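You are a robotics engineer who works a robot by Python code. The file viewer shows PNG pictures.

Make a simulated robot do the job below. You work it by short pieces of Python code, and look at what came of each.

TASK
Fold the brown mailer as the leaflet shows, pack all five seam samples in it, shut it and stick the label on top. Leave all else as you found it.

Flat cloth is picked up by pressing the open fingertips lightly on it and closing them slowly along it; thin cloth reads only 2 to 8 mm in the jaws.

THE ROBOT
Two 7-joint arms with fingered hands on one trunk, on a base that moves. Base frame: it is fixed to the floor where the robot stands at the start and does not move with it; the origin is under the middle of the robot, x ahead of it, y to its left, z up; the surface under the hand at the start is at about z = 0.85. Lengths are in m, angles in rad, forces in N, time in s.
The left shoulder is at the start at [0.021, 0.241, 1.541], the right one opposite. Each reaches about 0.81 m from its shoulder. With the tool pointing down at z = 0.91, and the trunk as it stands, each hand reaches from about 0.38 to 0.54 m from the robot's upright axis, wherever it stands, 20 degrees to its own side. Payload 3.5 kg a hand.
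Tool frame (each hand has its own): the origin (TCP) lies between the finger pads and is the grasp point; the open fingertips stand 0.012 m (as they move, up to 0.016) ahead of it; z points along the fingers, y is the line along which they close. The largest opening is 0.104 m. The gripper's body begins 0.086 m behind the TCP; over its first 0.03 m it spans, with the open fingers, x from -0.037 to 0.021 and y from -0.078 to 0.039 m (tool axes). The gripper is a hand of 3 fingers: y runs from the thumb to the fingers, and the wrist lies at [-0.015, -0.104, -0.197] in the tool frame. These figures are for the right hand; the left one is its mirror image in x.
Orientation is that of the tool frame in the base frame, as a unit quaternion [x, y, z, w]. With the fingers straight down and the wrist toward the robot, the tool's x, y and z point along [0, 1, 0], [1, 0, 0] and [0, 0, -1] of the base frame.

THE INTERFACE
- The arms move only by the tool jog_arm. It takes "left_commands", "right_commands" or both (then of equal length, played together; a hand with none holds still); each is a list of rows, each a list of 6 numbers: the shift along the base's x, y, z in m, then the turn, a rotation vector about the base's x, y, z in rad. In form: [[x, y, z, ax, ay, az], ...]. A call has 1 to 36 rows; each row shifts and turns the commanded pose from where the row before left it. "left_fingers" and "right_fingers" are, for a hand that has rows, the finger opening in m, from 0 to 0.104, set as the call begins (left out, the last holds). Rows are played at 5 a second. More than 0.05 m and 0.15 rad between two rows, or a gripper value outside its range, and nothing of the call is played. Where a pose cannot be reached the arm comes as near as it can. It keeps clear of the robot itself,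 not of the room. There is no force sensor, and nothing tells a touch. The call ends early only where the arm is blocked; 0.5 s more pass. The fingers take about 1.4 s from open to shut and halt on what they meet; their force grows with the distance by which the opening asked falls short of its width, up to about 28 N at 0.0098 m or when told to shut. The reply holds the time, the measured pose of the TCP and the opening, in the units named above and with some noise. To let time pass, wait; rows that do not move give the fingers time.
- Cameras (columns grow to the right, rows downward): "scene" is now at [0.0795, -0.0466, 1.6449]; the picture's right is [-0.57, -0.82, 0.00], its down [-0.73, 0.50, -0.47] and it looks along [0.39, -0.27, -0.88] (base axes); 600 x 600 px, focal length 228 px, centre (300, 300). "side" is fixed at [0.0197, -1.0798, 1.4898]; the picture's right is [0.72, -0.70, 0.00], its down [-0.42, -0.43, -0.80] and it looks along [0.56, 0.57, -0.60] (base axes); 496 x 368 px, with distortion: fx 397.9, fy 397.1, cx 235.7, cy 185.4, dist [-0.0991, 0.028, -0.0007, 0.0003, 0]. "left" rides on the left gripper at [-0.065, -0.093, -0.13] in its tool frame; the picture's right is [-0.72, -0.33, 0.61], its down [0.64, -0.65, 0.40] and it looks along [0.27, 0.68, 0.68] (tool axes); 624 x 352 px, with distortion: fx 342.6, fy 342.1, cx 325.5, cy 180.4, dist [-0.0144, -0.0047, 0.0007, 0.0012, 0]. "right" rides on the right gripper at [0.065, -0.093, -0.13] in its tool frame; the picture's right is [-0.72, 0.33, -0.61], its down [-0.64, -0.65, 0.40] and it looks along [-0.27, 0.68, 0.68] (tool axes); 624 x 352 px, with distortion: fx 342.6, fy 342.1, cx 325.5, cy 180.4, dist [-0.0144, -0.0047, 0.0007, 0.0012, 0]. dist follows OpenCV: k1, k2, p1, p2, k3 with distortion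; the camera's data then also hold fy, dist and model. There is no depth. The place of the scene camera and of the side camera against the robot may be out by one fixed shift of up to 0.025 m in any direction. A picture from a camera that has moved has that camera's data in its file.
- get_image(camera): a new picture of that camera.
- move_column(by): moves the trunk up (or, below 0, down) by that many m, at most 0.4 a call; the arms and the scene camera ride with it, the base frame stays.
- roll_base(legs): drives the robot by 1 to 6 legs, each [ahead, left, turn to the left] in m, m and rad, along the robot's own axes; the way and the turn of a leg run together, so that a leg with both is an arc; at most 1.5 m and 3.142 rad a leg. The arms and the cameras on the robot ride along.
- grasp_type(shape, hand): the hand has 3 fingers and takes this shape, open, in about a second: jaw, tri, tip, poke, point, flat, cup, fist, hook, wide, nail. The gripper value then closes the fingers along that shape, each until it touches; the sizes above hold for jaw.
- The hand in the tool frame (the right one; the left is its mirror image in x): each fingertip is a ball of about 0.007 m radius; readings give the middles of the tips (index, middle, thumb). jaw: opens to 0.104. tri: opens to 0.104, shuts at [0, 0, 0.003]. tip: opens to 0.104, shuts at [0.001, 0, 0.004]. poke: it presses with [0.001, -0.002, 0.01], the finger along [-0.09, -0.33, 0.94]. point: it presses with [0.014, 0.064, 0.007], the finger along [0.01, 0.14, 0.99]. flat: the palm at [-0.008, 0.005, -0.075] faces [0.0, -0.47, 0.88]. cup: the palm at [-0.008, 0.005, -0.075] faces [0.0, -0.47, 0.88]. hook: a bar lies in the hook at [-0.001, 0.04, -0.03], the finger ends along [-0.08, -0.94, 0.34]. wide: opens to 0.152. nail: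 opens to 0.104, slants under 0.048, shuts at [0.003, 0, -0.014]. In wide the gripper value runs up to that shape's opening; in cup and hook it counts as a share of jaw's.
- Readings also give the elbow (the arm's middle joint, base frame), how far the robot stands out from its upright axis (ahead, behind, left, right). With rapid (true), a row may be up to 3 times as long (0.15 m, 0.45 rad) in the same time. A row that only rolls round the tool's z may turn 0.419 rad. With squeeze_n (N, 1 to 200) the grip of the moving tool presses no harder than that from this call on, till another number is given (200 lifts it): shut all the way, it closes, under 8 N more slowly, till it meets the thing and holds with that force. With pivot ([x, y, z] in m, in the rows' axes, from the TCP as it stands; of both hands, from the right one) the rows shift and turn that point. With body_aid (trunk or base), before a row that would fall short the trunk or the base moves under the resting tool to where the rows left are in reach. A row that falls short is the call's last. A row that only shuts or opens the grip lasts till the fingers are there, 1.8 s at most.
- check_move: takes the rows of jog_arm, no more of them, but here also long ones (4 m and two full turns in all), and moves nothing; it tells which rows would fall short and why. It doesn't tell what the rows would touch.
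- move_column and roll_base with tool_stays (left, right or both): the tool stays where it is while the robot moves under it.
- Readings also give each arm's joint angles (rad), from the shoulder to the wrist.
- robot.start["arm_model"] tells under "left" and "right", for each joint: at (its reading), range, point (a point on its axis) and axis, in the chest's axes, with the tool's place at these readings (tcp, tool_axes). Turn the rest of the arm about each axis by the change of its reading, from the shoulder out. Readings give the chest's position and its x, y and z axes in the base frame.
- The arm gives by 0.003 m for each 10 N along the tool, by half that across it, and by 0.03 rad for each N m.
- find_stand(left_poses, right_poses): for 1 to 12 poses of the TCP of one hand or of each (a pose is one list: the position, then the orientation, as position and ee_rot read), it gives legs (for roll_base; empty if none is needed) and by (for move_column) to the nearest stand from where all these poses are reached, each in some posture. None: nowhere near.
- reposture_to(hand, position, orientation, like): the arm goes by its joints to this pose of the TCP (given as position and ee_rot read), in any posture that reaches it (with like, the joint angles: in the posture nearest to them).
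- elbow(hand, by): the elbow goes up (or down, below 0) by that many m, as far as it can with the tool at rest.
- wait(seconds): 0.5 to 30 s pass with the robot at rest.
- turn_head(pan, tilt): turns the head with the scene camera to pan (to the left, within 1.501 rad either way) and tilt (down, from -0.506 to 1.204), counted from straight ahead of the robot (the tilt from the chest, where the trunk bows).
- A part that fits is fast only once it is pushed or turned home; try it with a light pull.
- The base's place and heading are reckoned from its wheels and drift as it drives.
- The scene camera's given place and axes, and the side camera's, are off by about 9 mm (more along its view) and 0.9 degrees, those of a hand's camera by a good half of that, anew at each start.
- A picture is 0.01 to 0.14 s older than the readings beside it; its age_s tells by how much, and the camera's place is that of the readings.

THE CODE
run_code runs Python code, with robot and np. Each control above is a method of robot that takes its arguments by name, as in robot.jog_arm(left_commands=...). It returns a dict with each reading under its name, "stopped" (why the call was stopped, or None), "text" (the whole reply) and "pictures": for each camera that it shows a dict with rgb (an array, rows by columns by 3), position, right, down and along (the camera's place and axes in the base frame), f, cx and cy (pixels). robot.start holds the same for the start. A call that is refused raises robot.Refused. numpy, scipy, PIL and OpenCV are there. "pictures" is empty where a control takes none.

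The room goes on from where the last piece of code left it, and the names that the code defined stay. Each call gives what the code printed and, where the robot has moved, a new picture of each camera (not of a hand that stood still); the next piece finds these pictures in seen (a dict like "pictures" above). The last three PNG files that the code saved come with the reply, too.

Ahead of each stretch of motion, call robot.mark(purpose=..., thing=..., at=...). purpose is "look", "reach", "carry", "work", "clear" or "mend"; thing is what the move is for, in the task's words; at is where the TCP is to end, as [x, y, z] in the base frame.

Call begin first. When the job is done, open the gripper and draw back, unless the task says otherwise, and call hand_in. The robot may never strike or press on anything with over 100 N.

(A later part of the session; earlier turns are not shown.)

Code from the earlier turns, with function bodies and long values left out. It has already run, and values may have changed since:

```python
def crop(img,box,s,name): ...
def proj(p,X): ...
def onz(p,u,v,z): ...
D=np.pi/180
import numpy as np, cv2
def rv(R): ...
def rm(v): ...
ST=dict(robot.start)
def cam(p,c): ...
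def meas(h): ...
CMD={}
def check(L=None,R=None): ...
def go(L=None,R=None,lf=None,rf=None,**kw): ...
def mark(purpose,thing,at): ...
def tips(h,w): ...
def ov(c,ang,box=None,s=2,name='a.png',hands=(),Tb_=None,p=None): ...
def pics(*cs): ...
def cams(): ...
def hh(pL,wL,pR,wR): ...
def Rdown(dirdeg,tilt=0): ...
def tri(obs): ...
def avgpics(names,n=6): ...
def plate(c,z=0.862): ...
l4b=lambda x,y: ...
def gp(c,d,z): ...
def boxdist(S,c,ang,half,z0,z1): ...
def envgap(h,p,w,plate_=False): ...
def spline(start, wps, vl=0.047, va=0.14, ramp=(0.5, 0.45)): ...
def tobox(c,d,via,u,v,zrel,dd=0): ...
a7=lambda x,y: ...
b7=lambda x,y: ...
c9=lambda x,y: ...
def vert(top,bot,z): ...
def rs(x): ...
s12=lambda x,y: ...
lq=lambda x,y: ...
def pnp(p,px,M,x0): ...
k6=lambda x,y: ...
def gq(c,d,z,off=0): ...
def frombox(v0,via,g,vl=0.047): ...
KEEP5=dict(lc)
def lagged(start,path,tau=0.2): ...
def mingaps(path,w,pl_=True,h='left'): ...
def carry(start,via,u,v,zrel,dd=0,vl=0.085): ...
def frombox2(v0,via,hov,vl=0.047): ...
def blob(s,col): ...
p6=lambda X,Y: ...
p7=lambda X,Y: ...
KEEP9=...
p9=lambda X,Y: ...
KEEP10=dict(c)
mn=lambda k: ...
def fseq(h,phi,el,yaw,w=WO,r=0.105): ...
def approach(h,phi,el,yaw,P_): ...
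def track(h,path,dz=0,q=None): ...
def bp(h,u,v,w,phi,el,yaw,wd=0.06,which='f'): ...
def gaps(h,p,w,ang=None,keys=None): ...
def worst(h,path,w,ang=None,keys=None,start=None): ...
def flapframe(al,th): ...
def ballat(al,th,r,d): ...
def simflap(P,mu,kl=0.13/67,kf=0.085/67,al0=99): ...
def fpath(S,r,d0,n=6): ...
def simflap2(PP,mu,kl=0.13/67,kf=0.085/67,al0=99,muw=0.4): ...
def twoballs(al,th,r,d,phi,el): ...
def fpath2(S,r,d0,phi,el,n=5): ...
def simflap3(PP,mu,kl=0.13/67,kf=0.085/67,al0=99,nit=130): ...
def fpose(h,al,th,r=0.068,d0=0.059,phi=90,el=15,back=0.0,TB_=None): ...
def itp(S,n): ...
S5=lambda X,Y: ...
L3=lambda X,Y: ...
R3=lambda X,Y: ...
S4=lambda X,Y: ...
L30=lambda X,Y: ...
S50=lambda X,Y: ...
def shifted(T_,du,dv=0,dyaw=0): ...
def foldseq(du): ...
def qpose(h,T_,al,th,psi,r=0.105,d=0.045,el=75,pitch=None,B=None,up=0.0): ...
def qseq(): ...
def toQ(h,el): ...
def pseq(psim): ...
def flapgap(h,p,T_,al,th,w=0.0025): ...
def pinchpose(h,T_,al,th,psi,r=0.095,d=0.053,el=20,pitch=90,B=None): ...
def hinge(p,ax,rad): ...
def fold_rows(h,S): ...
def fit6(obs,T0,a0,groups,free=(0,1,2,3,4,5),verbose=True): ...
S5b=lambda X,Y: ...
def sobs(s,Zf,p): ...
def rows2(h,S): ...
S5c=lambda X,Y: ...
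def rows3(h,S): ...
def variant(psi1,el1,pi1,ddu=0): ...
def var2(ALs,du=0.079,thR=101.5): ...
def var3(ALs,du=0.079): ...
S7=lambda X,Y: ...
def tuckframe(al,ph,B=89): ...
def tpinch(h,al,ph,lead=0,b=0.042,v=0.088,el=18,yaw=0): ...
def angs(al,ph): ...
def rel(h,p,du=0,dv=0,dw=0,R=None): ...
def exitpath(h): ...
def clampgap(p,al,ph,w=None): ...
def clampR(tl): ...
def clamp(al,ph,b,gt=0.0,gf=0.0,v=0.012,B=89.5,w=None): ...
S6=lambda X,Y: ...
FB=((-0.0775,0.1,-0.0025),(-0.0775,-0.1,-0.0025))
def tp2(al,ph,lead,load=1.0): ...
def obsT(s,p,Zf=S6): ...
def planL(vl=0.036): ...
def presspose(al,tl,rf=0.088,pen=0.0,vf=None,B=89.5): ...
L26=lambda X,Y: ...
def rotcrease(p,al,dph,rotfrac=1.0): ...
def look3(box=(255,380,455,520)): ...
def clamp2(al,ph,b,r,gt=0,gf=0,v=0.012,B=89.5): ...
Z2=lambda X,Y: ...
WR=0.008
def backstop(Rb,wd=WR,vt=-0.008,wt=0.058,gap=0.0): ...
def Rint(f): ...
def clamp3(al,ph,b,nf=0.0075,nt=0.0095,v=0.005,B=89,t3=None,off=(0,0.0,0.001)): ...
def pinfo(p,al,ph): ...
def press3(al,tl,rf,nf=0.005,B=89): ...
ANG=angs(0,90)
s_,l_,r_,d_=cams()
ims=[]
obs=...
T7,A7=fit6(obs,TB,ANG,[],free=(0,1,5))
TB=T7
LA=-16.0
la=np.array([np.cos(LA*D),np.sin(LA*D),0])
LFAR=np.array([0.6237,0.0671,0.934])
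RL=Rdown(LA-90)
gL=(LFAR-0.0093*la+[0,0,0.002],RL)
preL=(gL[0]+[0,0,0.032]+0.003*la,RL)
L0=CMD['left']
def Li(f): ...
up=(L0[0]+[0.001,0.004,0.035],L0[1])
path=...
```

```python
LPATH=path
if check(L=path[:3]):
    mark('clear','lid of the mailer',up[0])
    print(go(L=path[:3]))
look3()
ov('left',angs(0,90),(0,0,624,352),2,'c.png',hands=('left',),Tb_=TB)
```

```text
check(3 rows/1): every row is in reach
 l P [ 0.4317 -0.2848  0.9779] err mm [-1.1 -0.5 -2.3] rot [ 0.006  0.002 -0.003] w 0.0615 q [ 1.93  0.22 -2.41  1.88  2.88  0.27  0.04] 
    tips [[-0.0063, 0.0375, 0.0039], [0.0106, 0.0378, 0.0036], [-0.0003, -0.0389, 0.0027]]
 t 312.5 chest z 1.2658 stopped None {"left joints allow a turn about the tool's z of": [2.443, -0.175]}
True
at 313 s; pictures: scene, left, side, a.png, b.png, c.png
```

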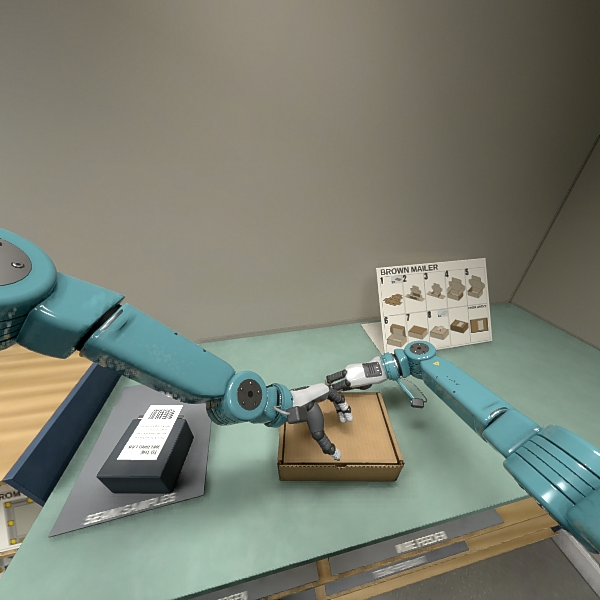

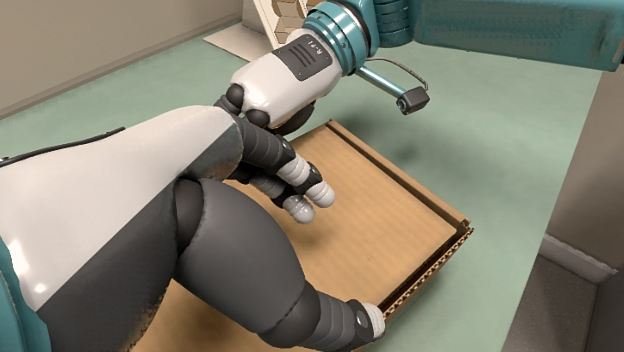

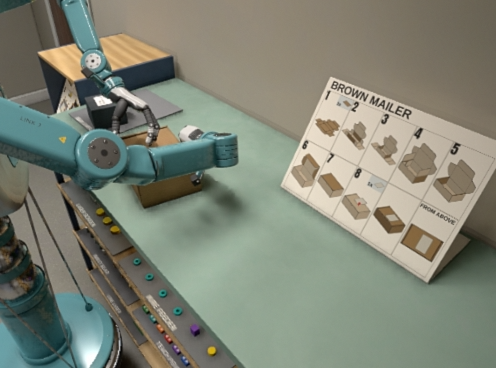

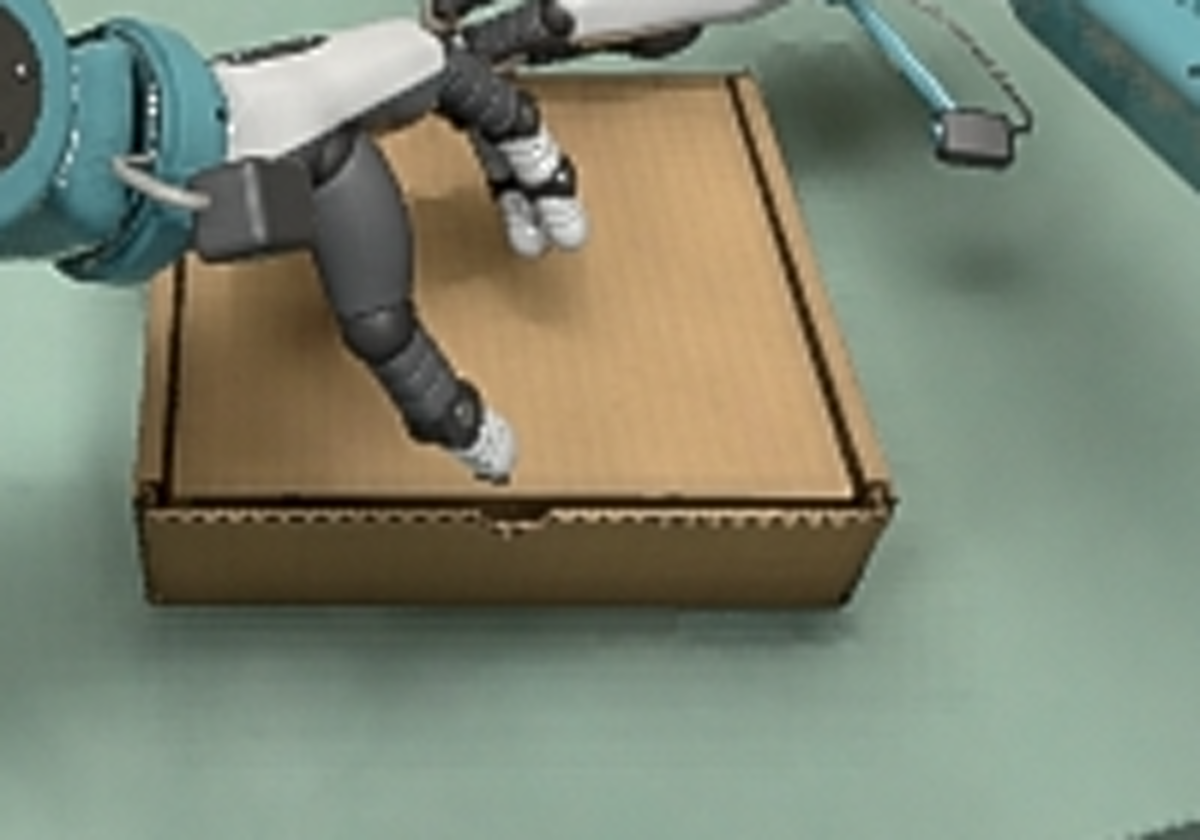

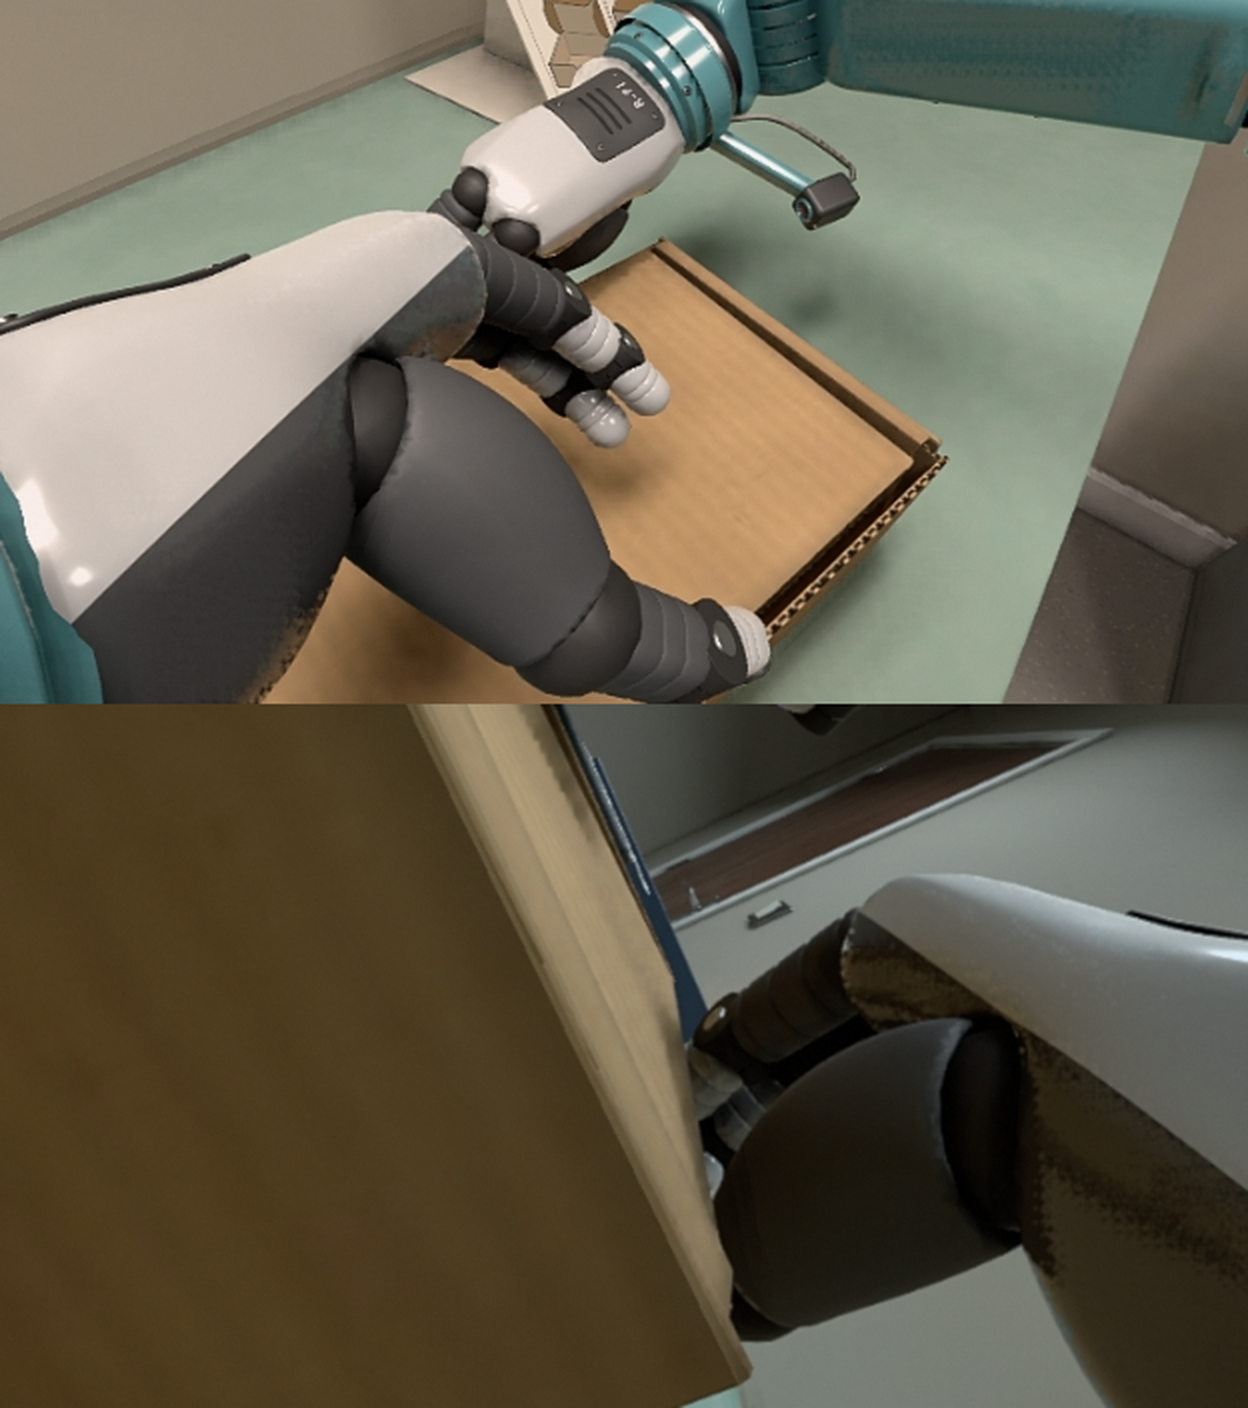

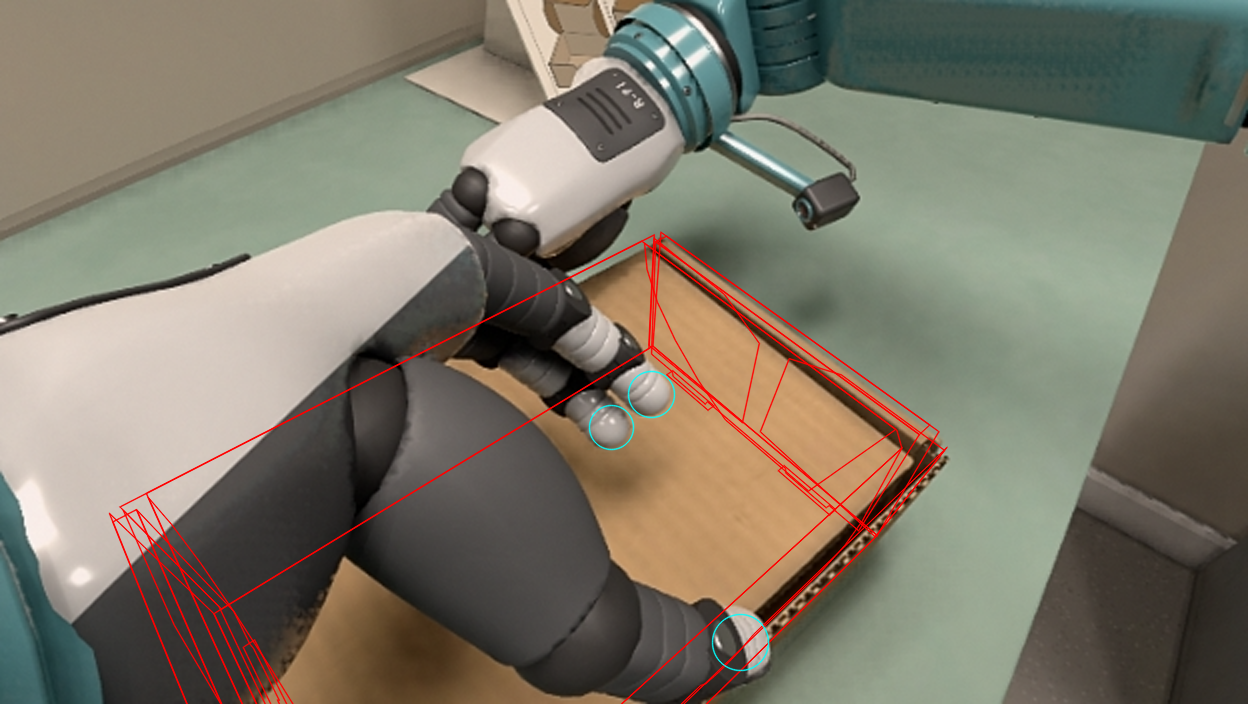

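```python
ANG=angs(-1,90)
R0=CMD['right']; L0=CMD['left']
def Li(f): return rm(f*rv(RL@L0[1].T))@L0[1]
Lp=spline(L0,[(np.array([0.46,-0.225,1.015]),Li(0.15)),(np.array([0.54,-0.08,1.03]),Li(0.55)),(np.array([0.605,0.045,1.0]),Li(0.93)),preL])
for du,dv,dw in[(-0.05,0.18,0.075),(-0.09,0.19,0.08)]:
    Rp=spline(R0,[rel('right',R0,0.012,0.025,0.018),rel('right',R0,0.0,0.10,0.06),rel('right',R0,du,dv,dw)],vl=0.035)
    Rp=Rp+[Rp[-1]]*(len(Lp)-len(Rp))
    Q,e,m=track('right',Rp); print(len(Lp),len(Rp),e,Q[-1].round(2),m.round(2),worst('right',Rp[1:],WR,start=Rp[0]),gaps('right',Rp[0],WR,keys=('B','sR')), min(hh(a,0.092,b,WR) for a,b in zip(Lp,Rp)))
print(worst('left',Lp,0.092)); print(check(L=Lp,R=Rp))
```

```text
12 12 4.35607028381005e-05 [ 0.9   0.81 -0.76  1.03 -0.87  1.47  1.11] [1.92 0.71 1.77 0.57 1.76 0.53 1.89] {'B': 4, 'lid': 4, 'sR': 23, 'tR': 21, 'iR': 21, 'dR': 17} {'B': np.float64(0.004144611642575487), 'sR': np.float64(0.023967388428804907), 'disp': np.float64(0.34391505580357384), 'lab': np.float64(0.35495596488530173)} 0.05913525088762058
12 12 4.3165004500799924e-05 [ 0.75  0.94 -0.68  1.27 -0.82  1.41  1.15] [1.9  0.71 1.77 0.57 1.76 0.58 1.85] {'B': 4, 'lid': 4, 'sR': 23, 'tR': 21, 'iR': 21, 'dR': 18} {'B': np.float64(0.004215942050463706), 'sR': np.float64(0.02398069260362788), 'disp': np.float64(0.34401822427084044), 'lab': np.float64(0.3550548440478562)} 0.05920991881269535
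{'lid': 30, 'disp': 27, 'lab': 26}
check(12 rows/1): every row is in reach
True
at 313 s; pictures: scene, side
```

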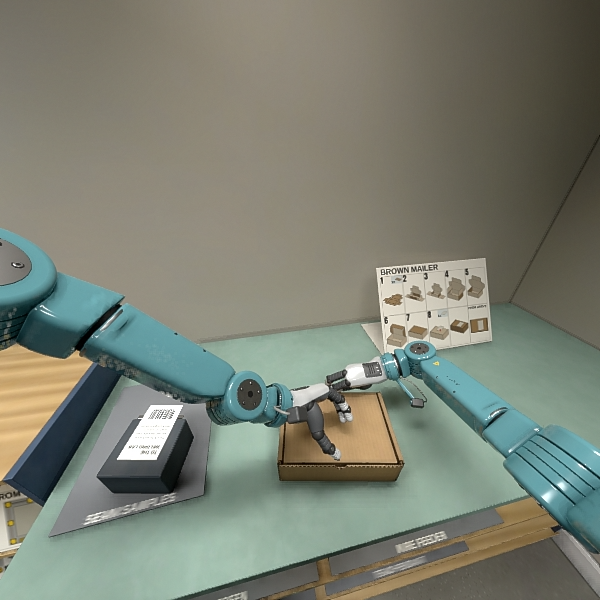

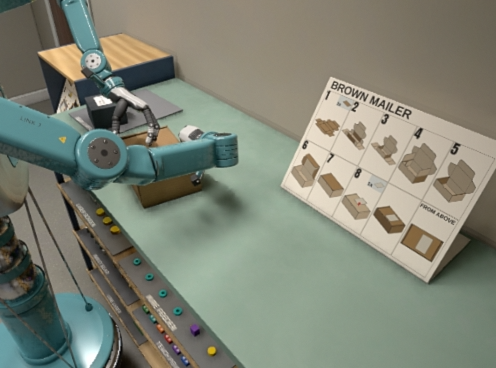

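```python
mark('reach','label',gL[0])
print(go(L=Lp,R=Rp,lf=0.094))
pics('scene','left','right','side'); s_,l_,r_,d_=cams(); KEEP31=(s_,l_,r_,d_)
crop(l_['rgb'],(0,0,624,352),2,'a.png'); crop(s_['rgb'],(80,330,455,520),3,'b.png'); crop(d_['rgb'],(50,40,250,220),6,'c.png')
```

```text
l P [0.6188 0.0692 0.9661] err mm [ 1.2  0.4 -1.9] rot [ 0.003 -0.005  0.   ] w 0.0951 q [ 1.59  0.94 -1.83  1.24  2.31 -1.16 -1.54] 
    tips [[-0.006, 0.0544, 0.0046], [0.0108, 0.0535, 0.0045], [0.0001, -0.0546, 0.0026]]
 r P [ 0.4388 -0.4961  0.9836] err mm [-1.  -0.2 -1.8] rot [0.    0.001 0.   ] w 0.0074 q [ 0.69  0.9  -0.56  1.27 -0.9   1.45  1.18] 
    tips [[0.0059, 0.0109, 0.0045], [-0.0106, 0.011, 0.0047], [0.0, -0.0113, 0.0027]]
 t 315.5 chest z 1.2657 stopped None {"left joints allow a turn about the tool's z of": [1.745, -0.873], "right joints allow a turn about the tool's z of": [1.396, -6.283]}
True
at 315 s; pictures: scene, right, left, side, a.png, b.png, c.png
```

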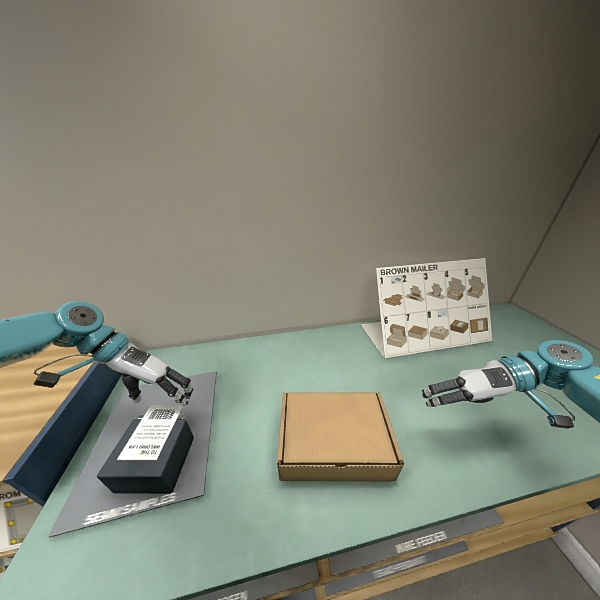

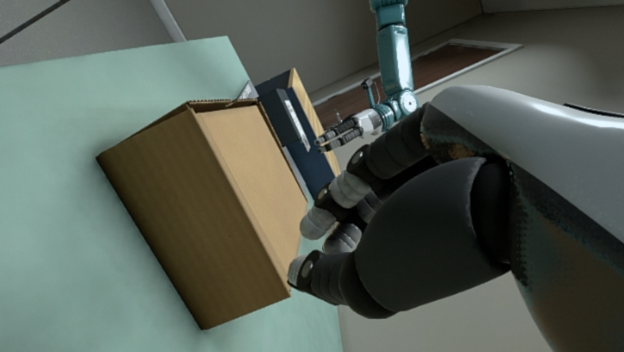

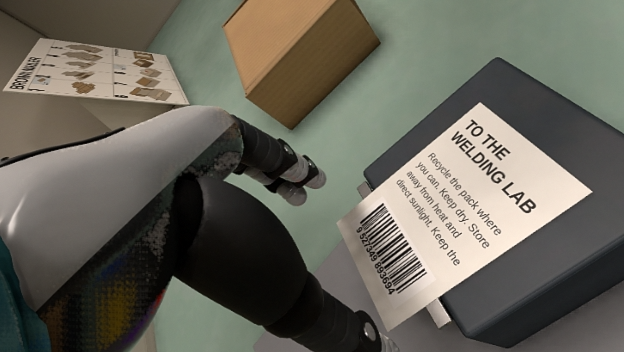

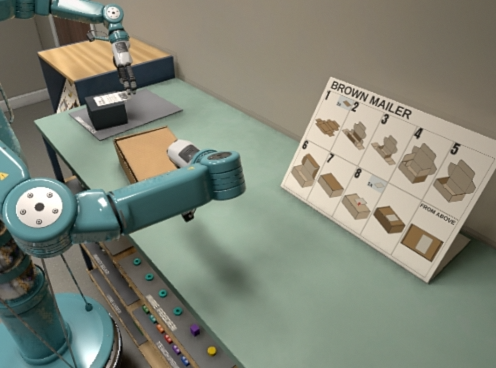

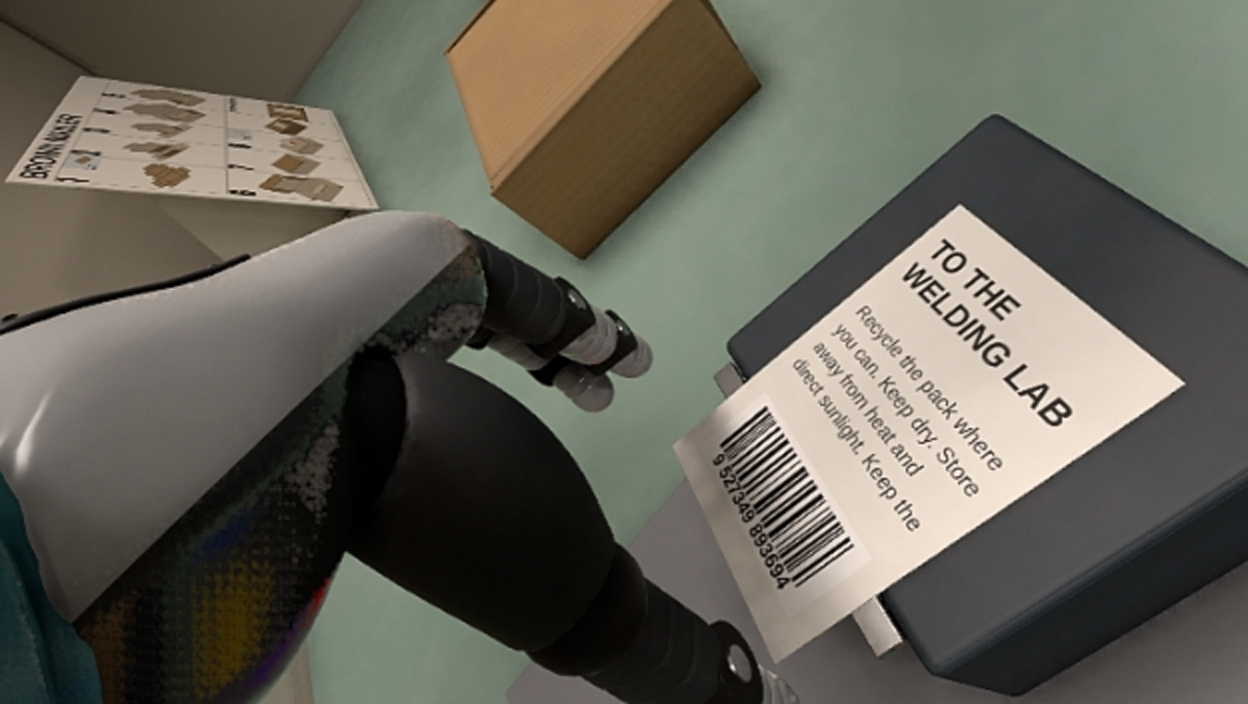

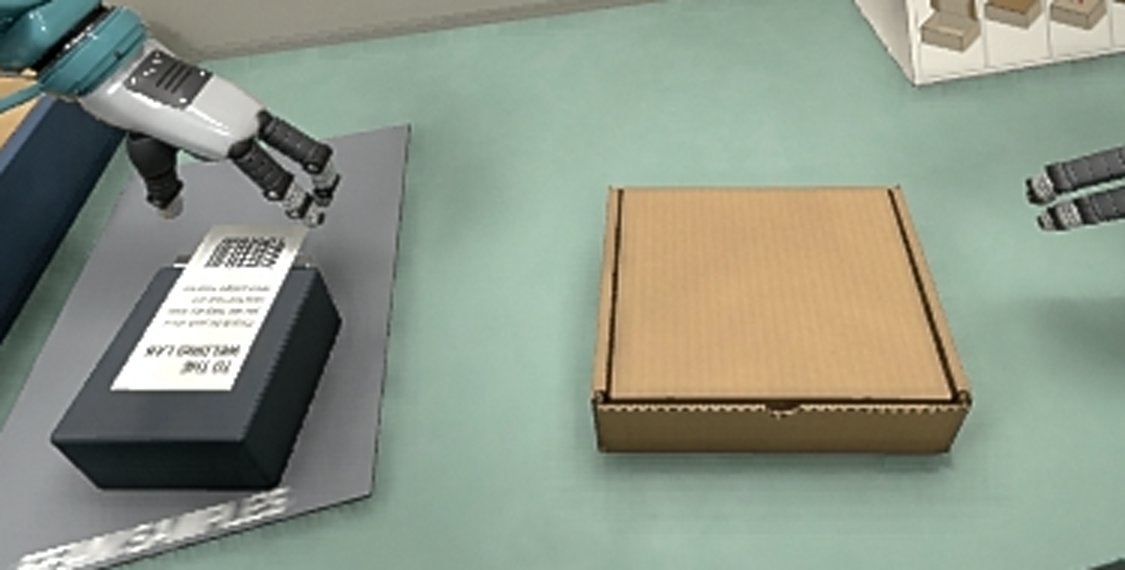

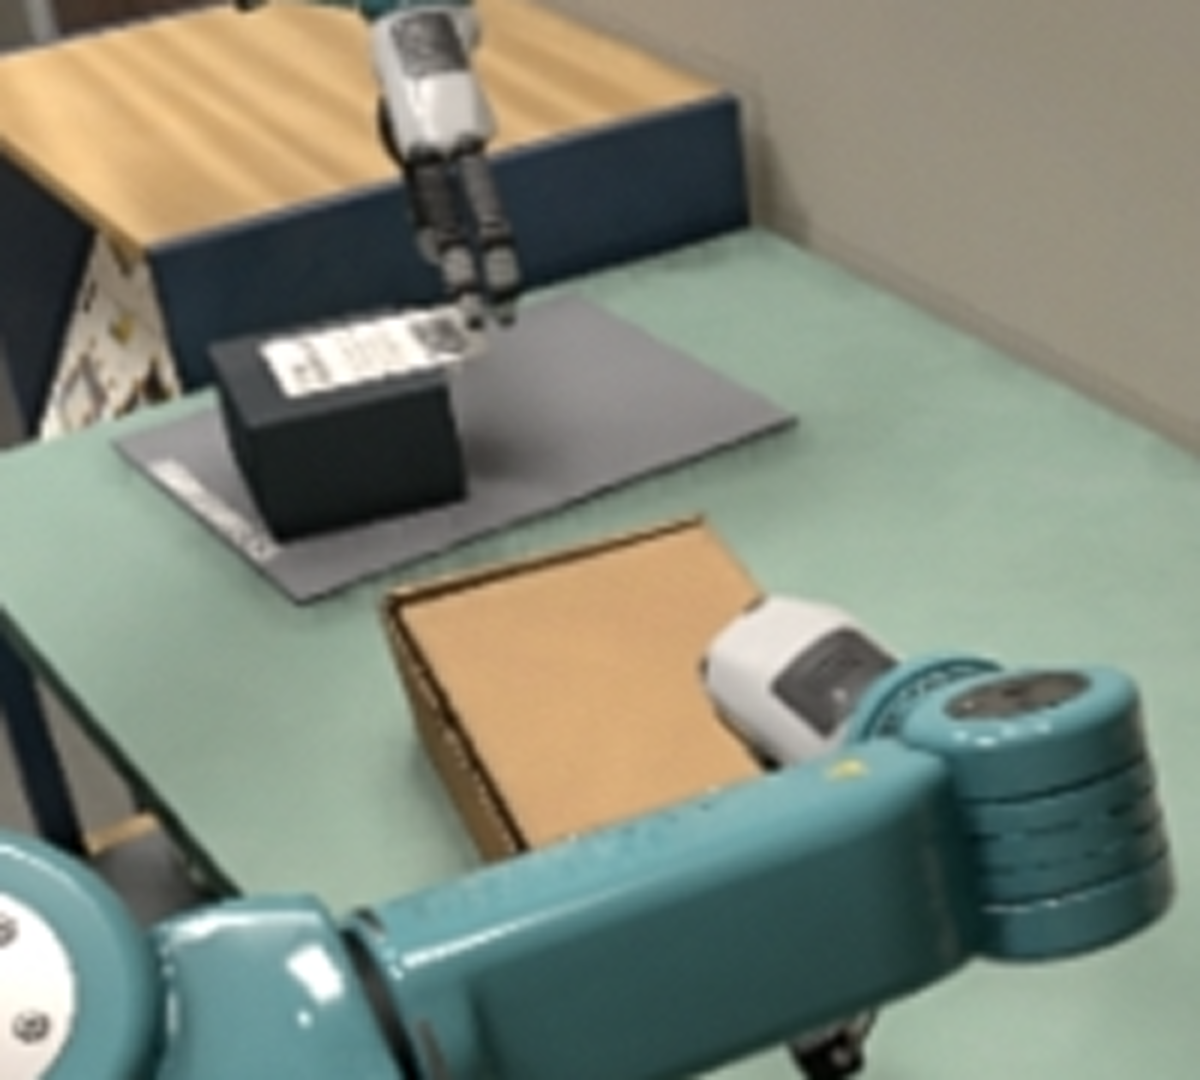

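```python
l2=cam(avgpics(['left'],5)['left'],'left') if False else l_
cn={'FR':(673,445),'FL':(776,663),'NL':(1185,384),'NR':(959,205),'barL':(880,657),'barR':(713,376)}
for z in (0.931,0.934,0.937):
    P={k:onz(l_,*Z2(*v),z) for k,v in cn.items()}
    print(z,{k:v[:2].round(4).tolist() for k,v in P.items()},'w',np.linalg.norm(P['FR']-P['FL']).round(4),np.linalg.norm(P['NR']-P['NL']).round(4),'len',np.linalg.norm(P['FR']-P['NR']).round(4),np.linalg.norm(P['FL']-P['NL']).round(4))
print(tri([(l_,Z2(776,663)),(KEEP9,Z2(773,353)),(KEEP10,Z2(693,277)),(KEEP5,Z2(771,43))]))
print(tri([(l_,Z2(673,445)),(KEEP9,Z2(895,37))]))
print(tri([(l_,Z2(880,657)),(KEEP9,Z2(868,436)),(KEEP10,Z2(794,362))]))
print(l_['position'].round(4), l_['along'].round(3))
ov('left',None,(250,130,450,352),5,'a.png',hands=('left',))
crop(r_['rgb'],(250,60,400,190),8,'b.png')
```

```text
0.931 {'FR': [0.6127, 0.0264], 'FL': [0.634, 0.1007], 'NL': [0.5234, 0.1328], 'NR': [0.5019, 0.0583], 'barL': [0.6132, 0.1195], 'barR': [0.5861, 0.0218]} w 0.0774 0.0776 len 0.1153 0.1151
0.934 {'FR': [0.6121, 0.029], 'FL': [0.633, 0.1021], 'NL': [0.5244, 0.1336], 'NR': [0.5033, 0.0604], 'barL': [0.6126, 0.1206], 'barR': [0.5859, 0.0246]} w 0.076 0.0762 len 0.1132 0.1131
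0.937 {'FR': [0.6115, 0.0317], 'FL': [0.632, 0.1035], 'NL': [0.5253, 0.1344], 'NR': [0.5046, 0.0625], 'barL': [0.612, 0.1216], 'barR': [0.5858, 0.0273]} w 0.0747 0.0749 len 0.1112 0.1111
(array([0.63309564, 0.10317855, 0.93416692]), [np.float64(0.0009322871576019822), np.float64(0.0011870136716701186), np.float64(0.0005074410693129498), np.float64(0.0002365502930751866)])
(array([0.61358117, 0.02772761, 0.93144648]), [np.float64(0.0012775923446096695), np.float64(0.0012775923446095223)])
(array([0.61250044, 0.1216184 , 0.93548601]), [np.float64(0.0005546386509171037), np.float64(0.001174059890185988), np.float64(0.0007104514803857329)])
[0.5777 0.1796 1.1028] [ 0.073 -0.734 -0.675]
at 315 s; pictures: a.png, b.png
```

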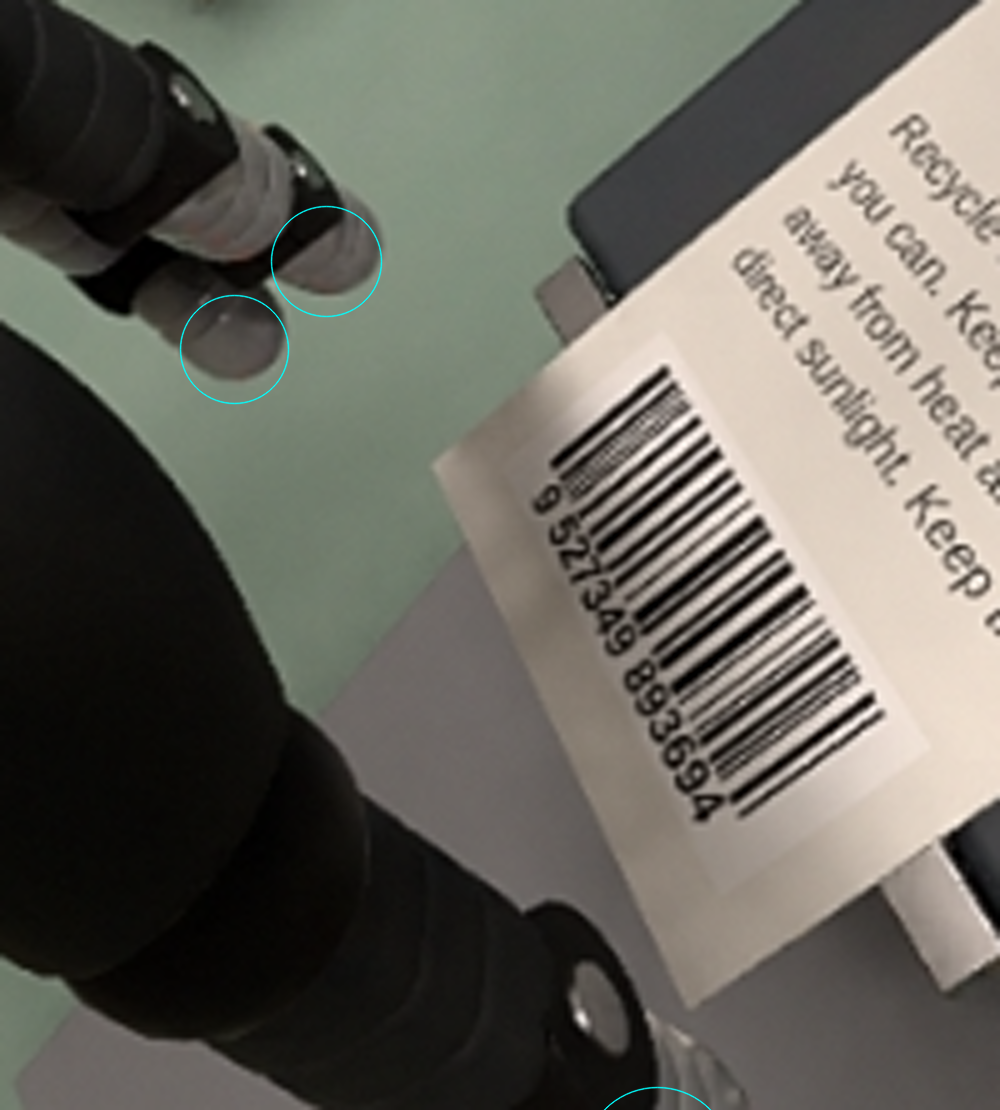

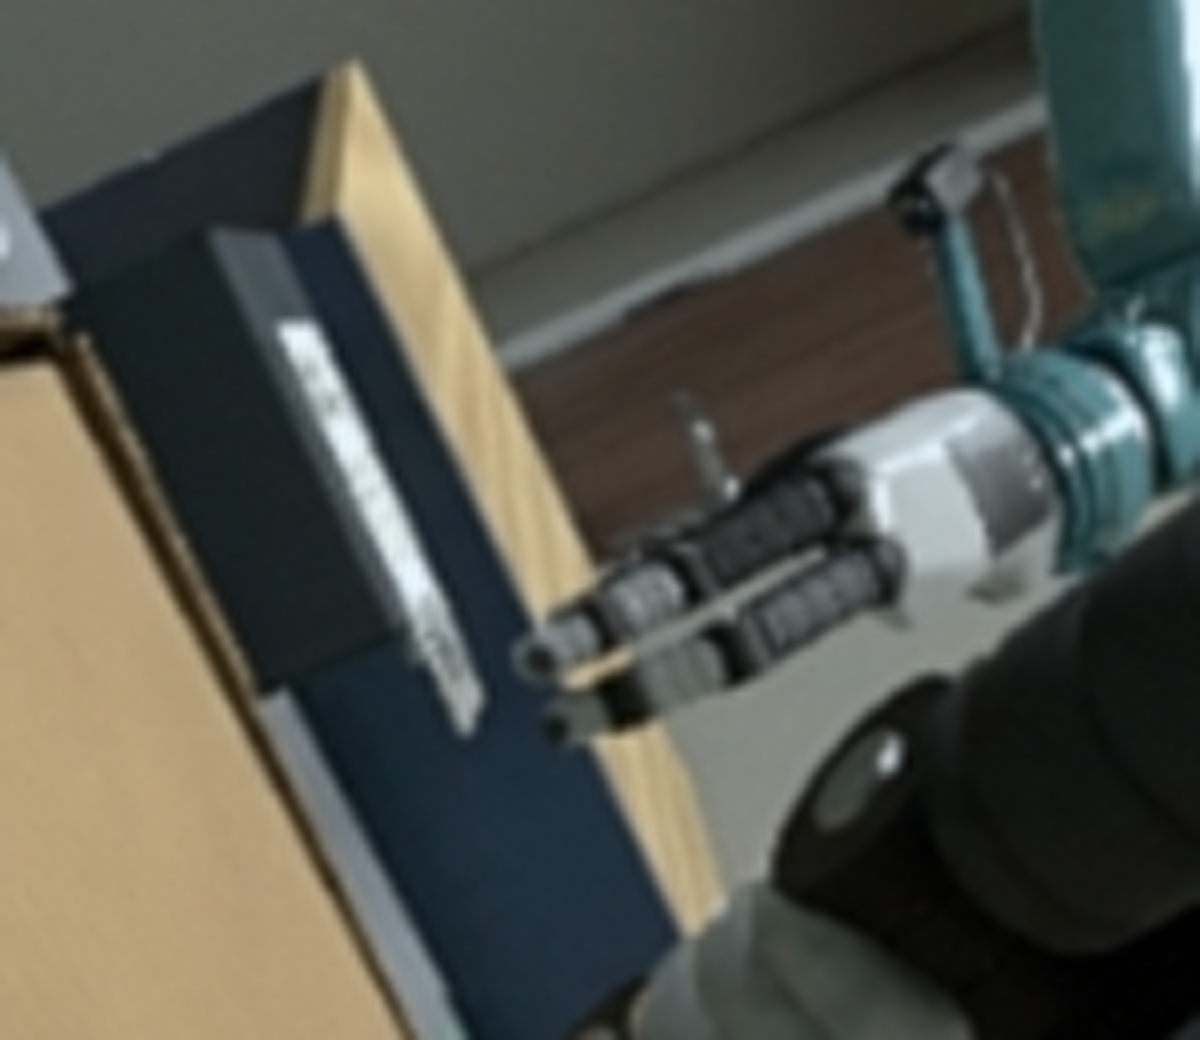

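```python
AP=avgpics(['right','left','scene'],6); print(type(AP), list(AP.keys()) if isinstance(AP,dict) else len(AP))
```

```text
Traceback (most recent call last):
  File "code324", line 2, in <module>
    AP=avgpics(['right','left','scene'],6); print(type(AP), list(AP.keys()) if isinstance(AP,dict) else len(AP))
                                                                                                        ~~~^^^^
TypeError: object of type 'NoneType' has no len()
at 315 s; pictures: none, as the robot has not moved
```

```python
s_,l_,r_,d_=cams()
crop(r_['rgb'],(280,100,340,165),16,'a.png')
ov('right',None,(280,100,340,165),16,'b.png',hands=('left',))
crop(s_['rgb'],(105,370,215,470),10,'c.png')
LA=-16.2; la=np.array([np.cos(LA*D),np.sin(LA*D),0]); lv=np.array([-la[1],la[0],0]); LFAR=np.array([0.6225,0.0655,0.934])
P_,R_=meas('left'); tp=[P_+R_@np.array(t) for t in ST['left_fingertips']]
for nm,X in[('idx',tp[0]),('mid',tp[1]),('FR',LFAR-0.038*lv),('FL',LFAR+0.038*lv),('NR',LFAR-0.038*lv-0.1135*la),('barR',LFAR-0.05*lv-0.024*la)]:
    print(nm,((proj(r_,X)-[280,100]+0.5)*16).round(0),((proj(s_,X)-[105,370]+0.5)*10).round(0),[round(float((X-LFAR)@a),4) for a in(la,lv,[0,0,1])])
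```

```text
idx [576. 675.] [795. 340.] [-0.0104, -0.0519, 0.0272]
mid [633. 794.] [823. 273.] [0.0064, -0.0509, 0.0274]
FR [422. 821.] [787. 372.] [-0.0, -0.038, 0.0]
FL [455. 740.] [464. 371.] [0.0, 0.038, 0.0]
NR [39.  1.] [523. 919.] [-0.1135, -0.038, 0.0]
barR [336. 663.] [793. 471.] [-0.024, -0.05, 0.0]
at 315 s; pictures: a.png, b.png, c.png
```

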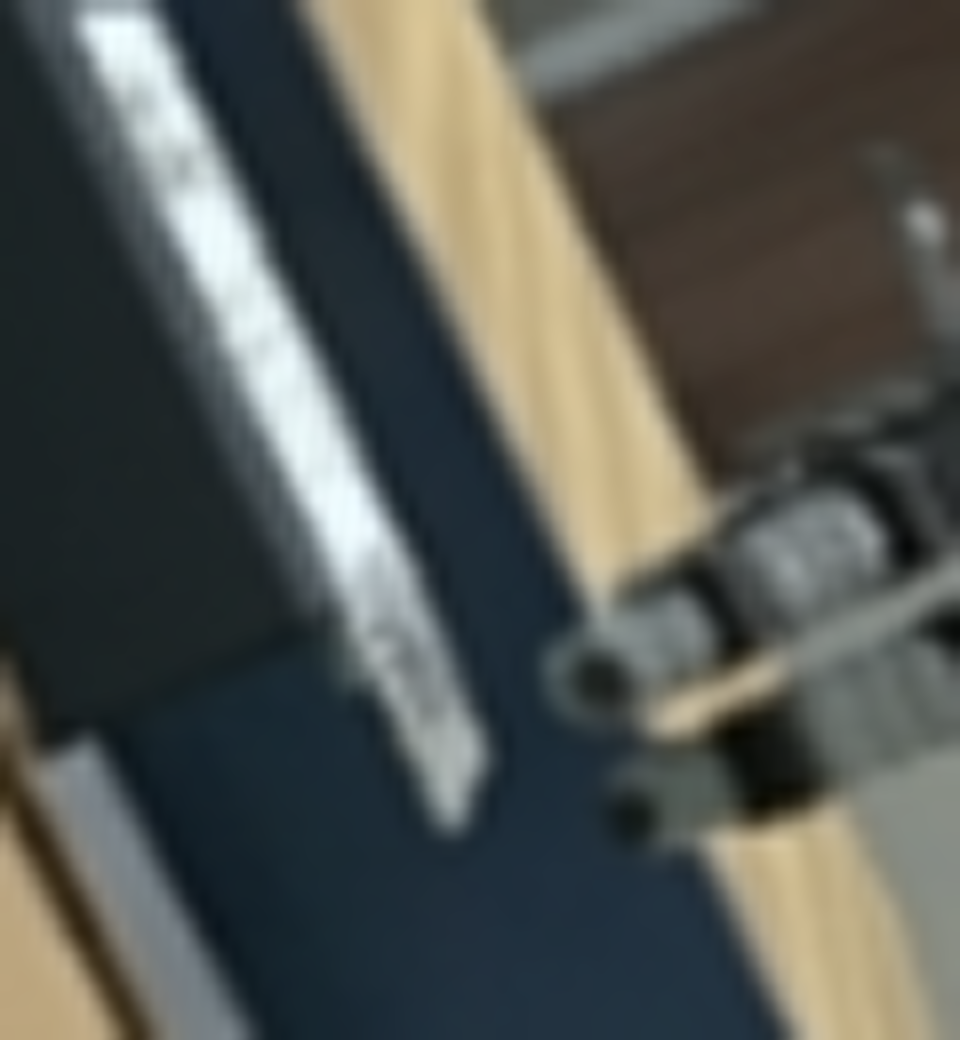

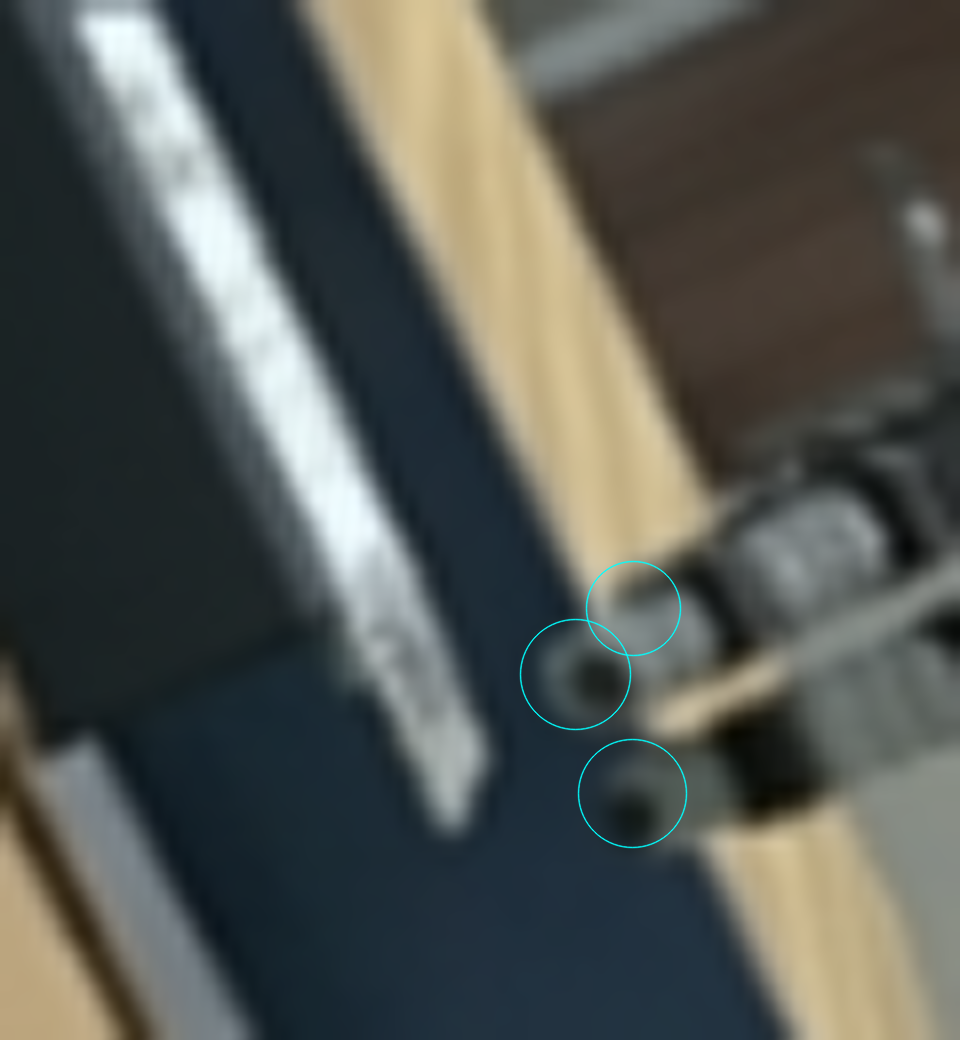

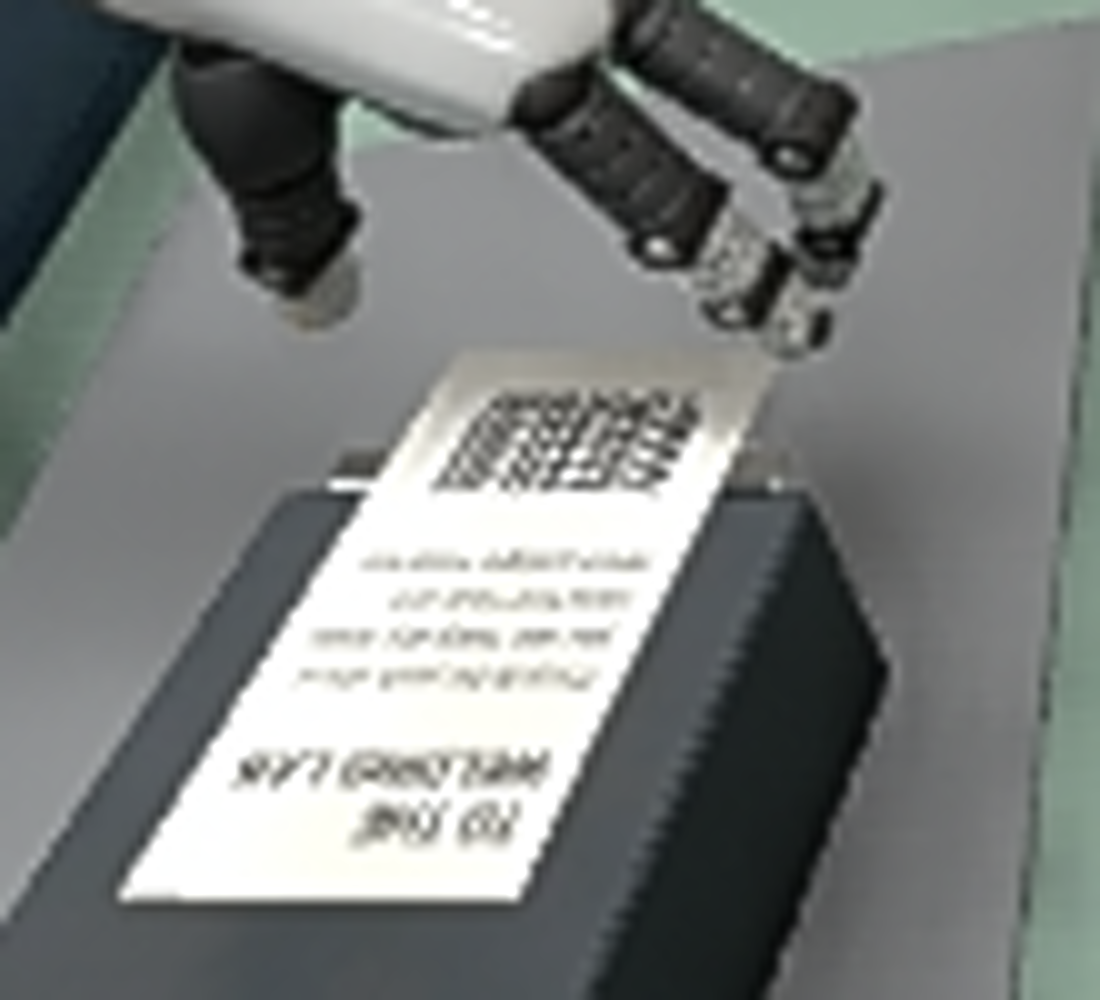

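```python
LF=LFAR+0.0018*la+0.0017*lv+[0,0,-0.0002]
RLg=Rdown(LA-90); RLg=rm(-1.0*D*la)@RLg
print((RLg@np.array([0,0.045,0.0045])).round(4),(RLg@np.array([0,-0.045,0.0026])).round(4))
errL=meas('left')[0]-CMD['left'][0]
gL=(LF-0.0095*la+[0,0,0.002]-errL,RLg)
Lp=spline(CMD['left'],[gL],vl=0.014,ramp=(0.7,0.45)); print(len(Lp),(gL[0]-CMD['left'][0]).round(4))
if check(L=Lp):
    mark('reach','label',gL[0]); print(go(L=Lp))
avgpics(['right','left','scene'],4); s_,l_,r_,d_=cams(); KEEP32=(s_,l_,r_,d_)
crop(l_['rgb'],(200,60,624,352),3,'a.png'); crop(r_['rgb'],(280,100,340,165),16,'b.png'); crop(s_['rgb'],(105,370,215,470),10,'c.png')
P_,R_=meas('left'); tp=[P_+R_@np.array(t) for t in ST['left_fingertips']]
for X in tp: print([round(float((X-LF)@a),4) for a in(la,lv,[0,0,1])])
```

```text
[-0.0126 -0.0433 -0.0037] [ 0.0125  0.0432 -0.0034]
4 [-0.0032  0.0001 -0.0303]
check(4 rows/1): every row is in reach
 l P [0.6123 0.0688 0.9369] err mm [-2.1 -0.1 -0.8] rot [ 0.011 -0.006  0.006] w 0.0951 q [ 1.53  0.93 -1.84  1.2   2.35 -1.11 -1.61] 
    tips [[-0.006, 0.0544, 0.0046], [0.0108, 0.0535, 0.0045], [0.0001, -0.0546, 0.0026]]
 t 316.7 chest z 1.2663 stopped None {"left joints allow a turn about the tool's z of": [1.745, -0.873]}
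True
[-0.0182, -0.0558, -0.0012]
[-0.0014, -0.0548, -0.0011]
[-0.0127, 0.0532, 0.0002]
at 317 s; pictures: scene, left, side, a.png, b.png, c.png
```

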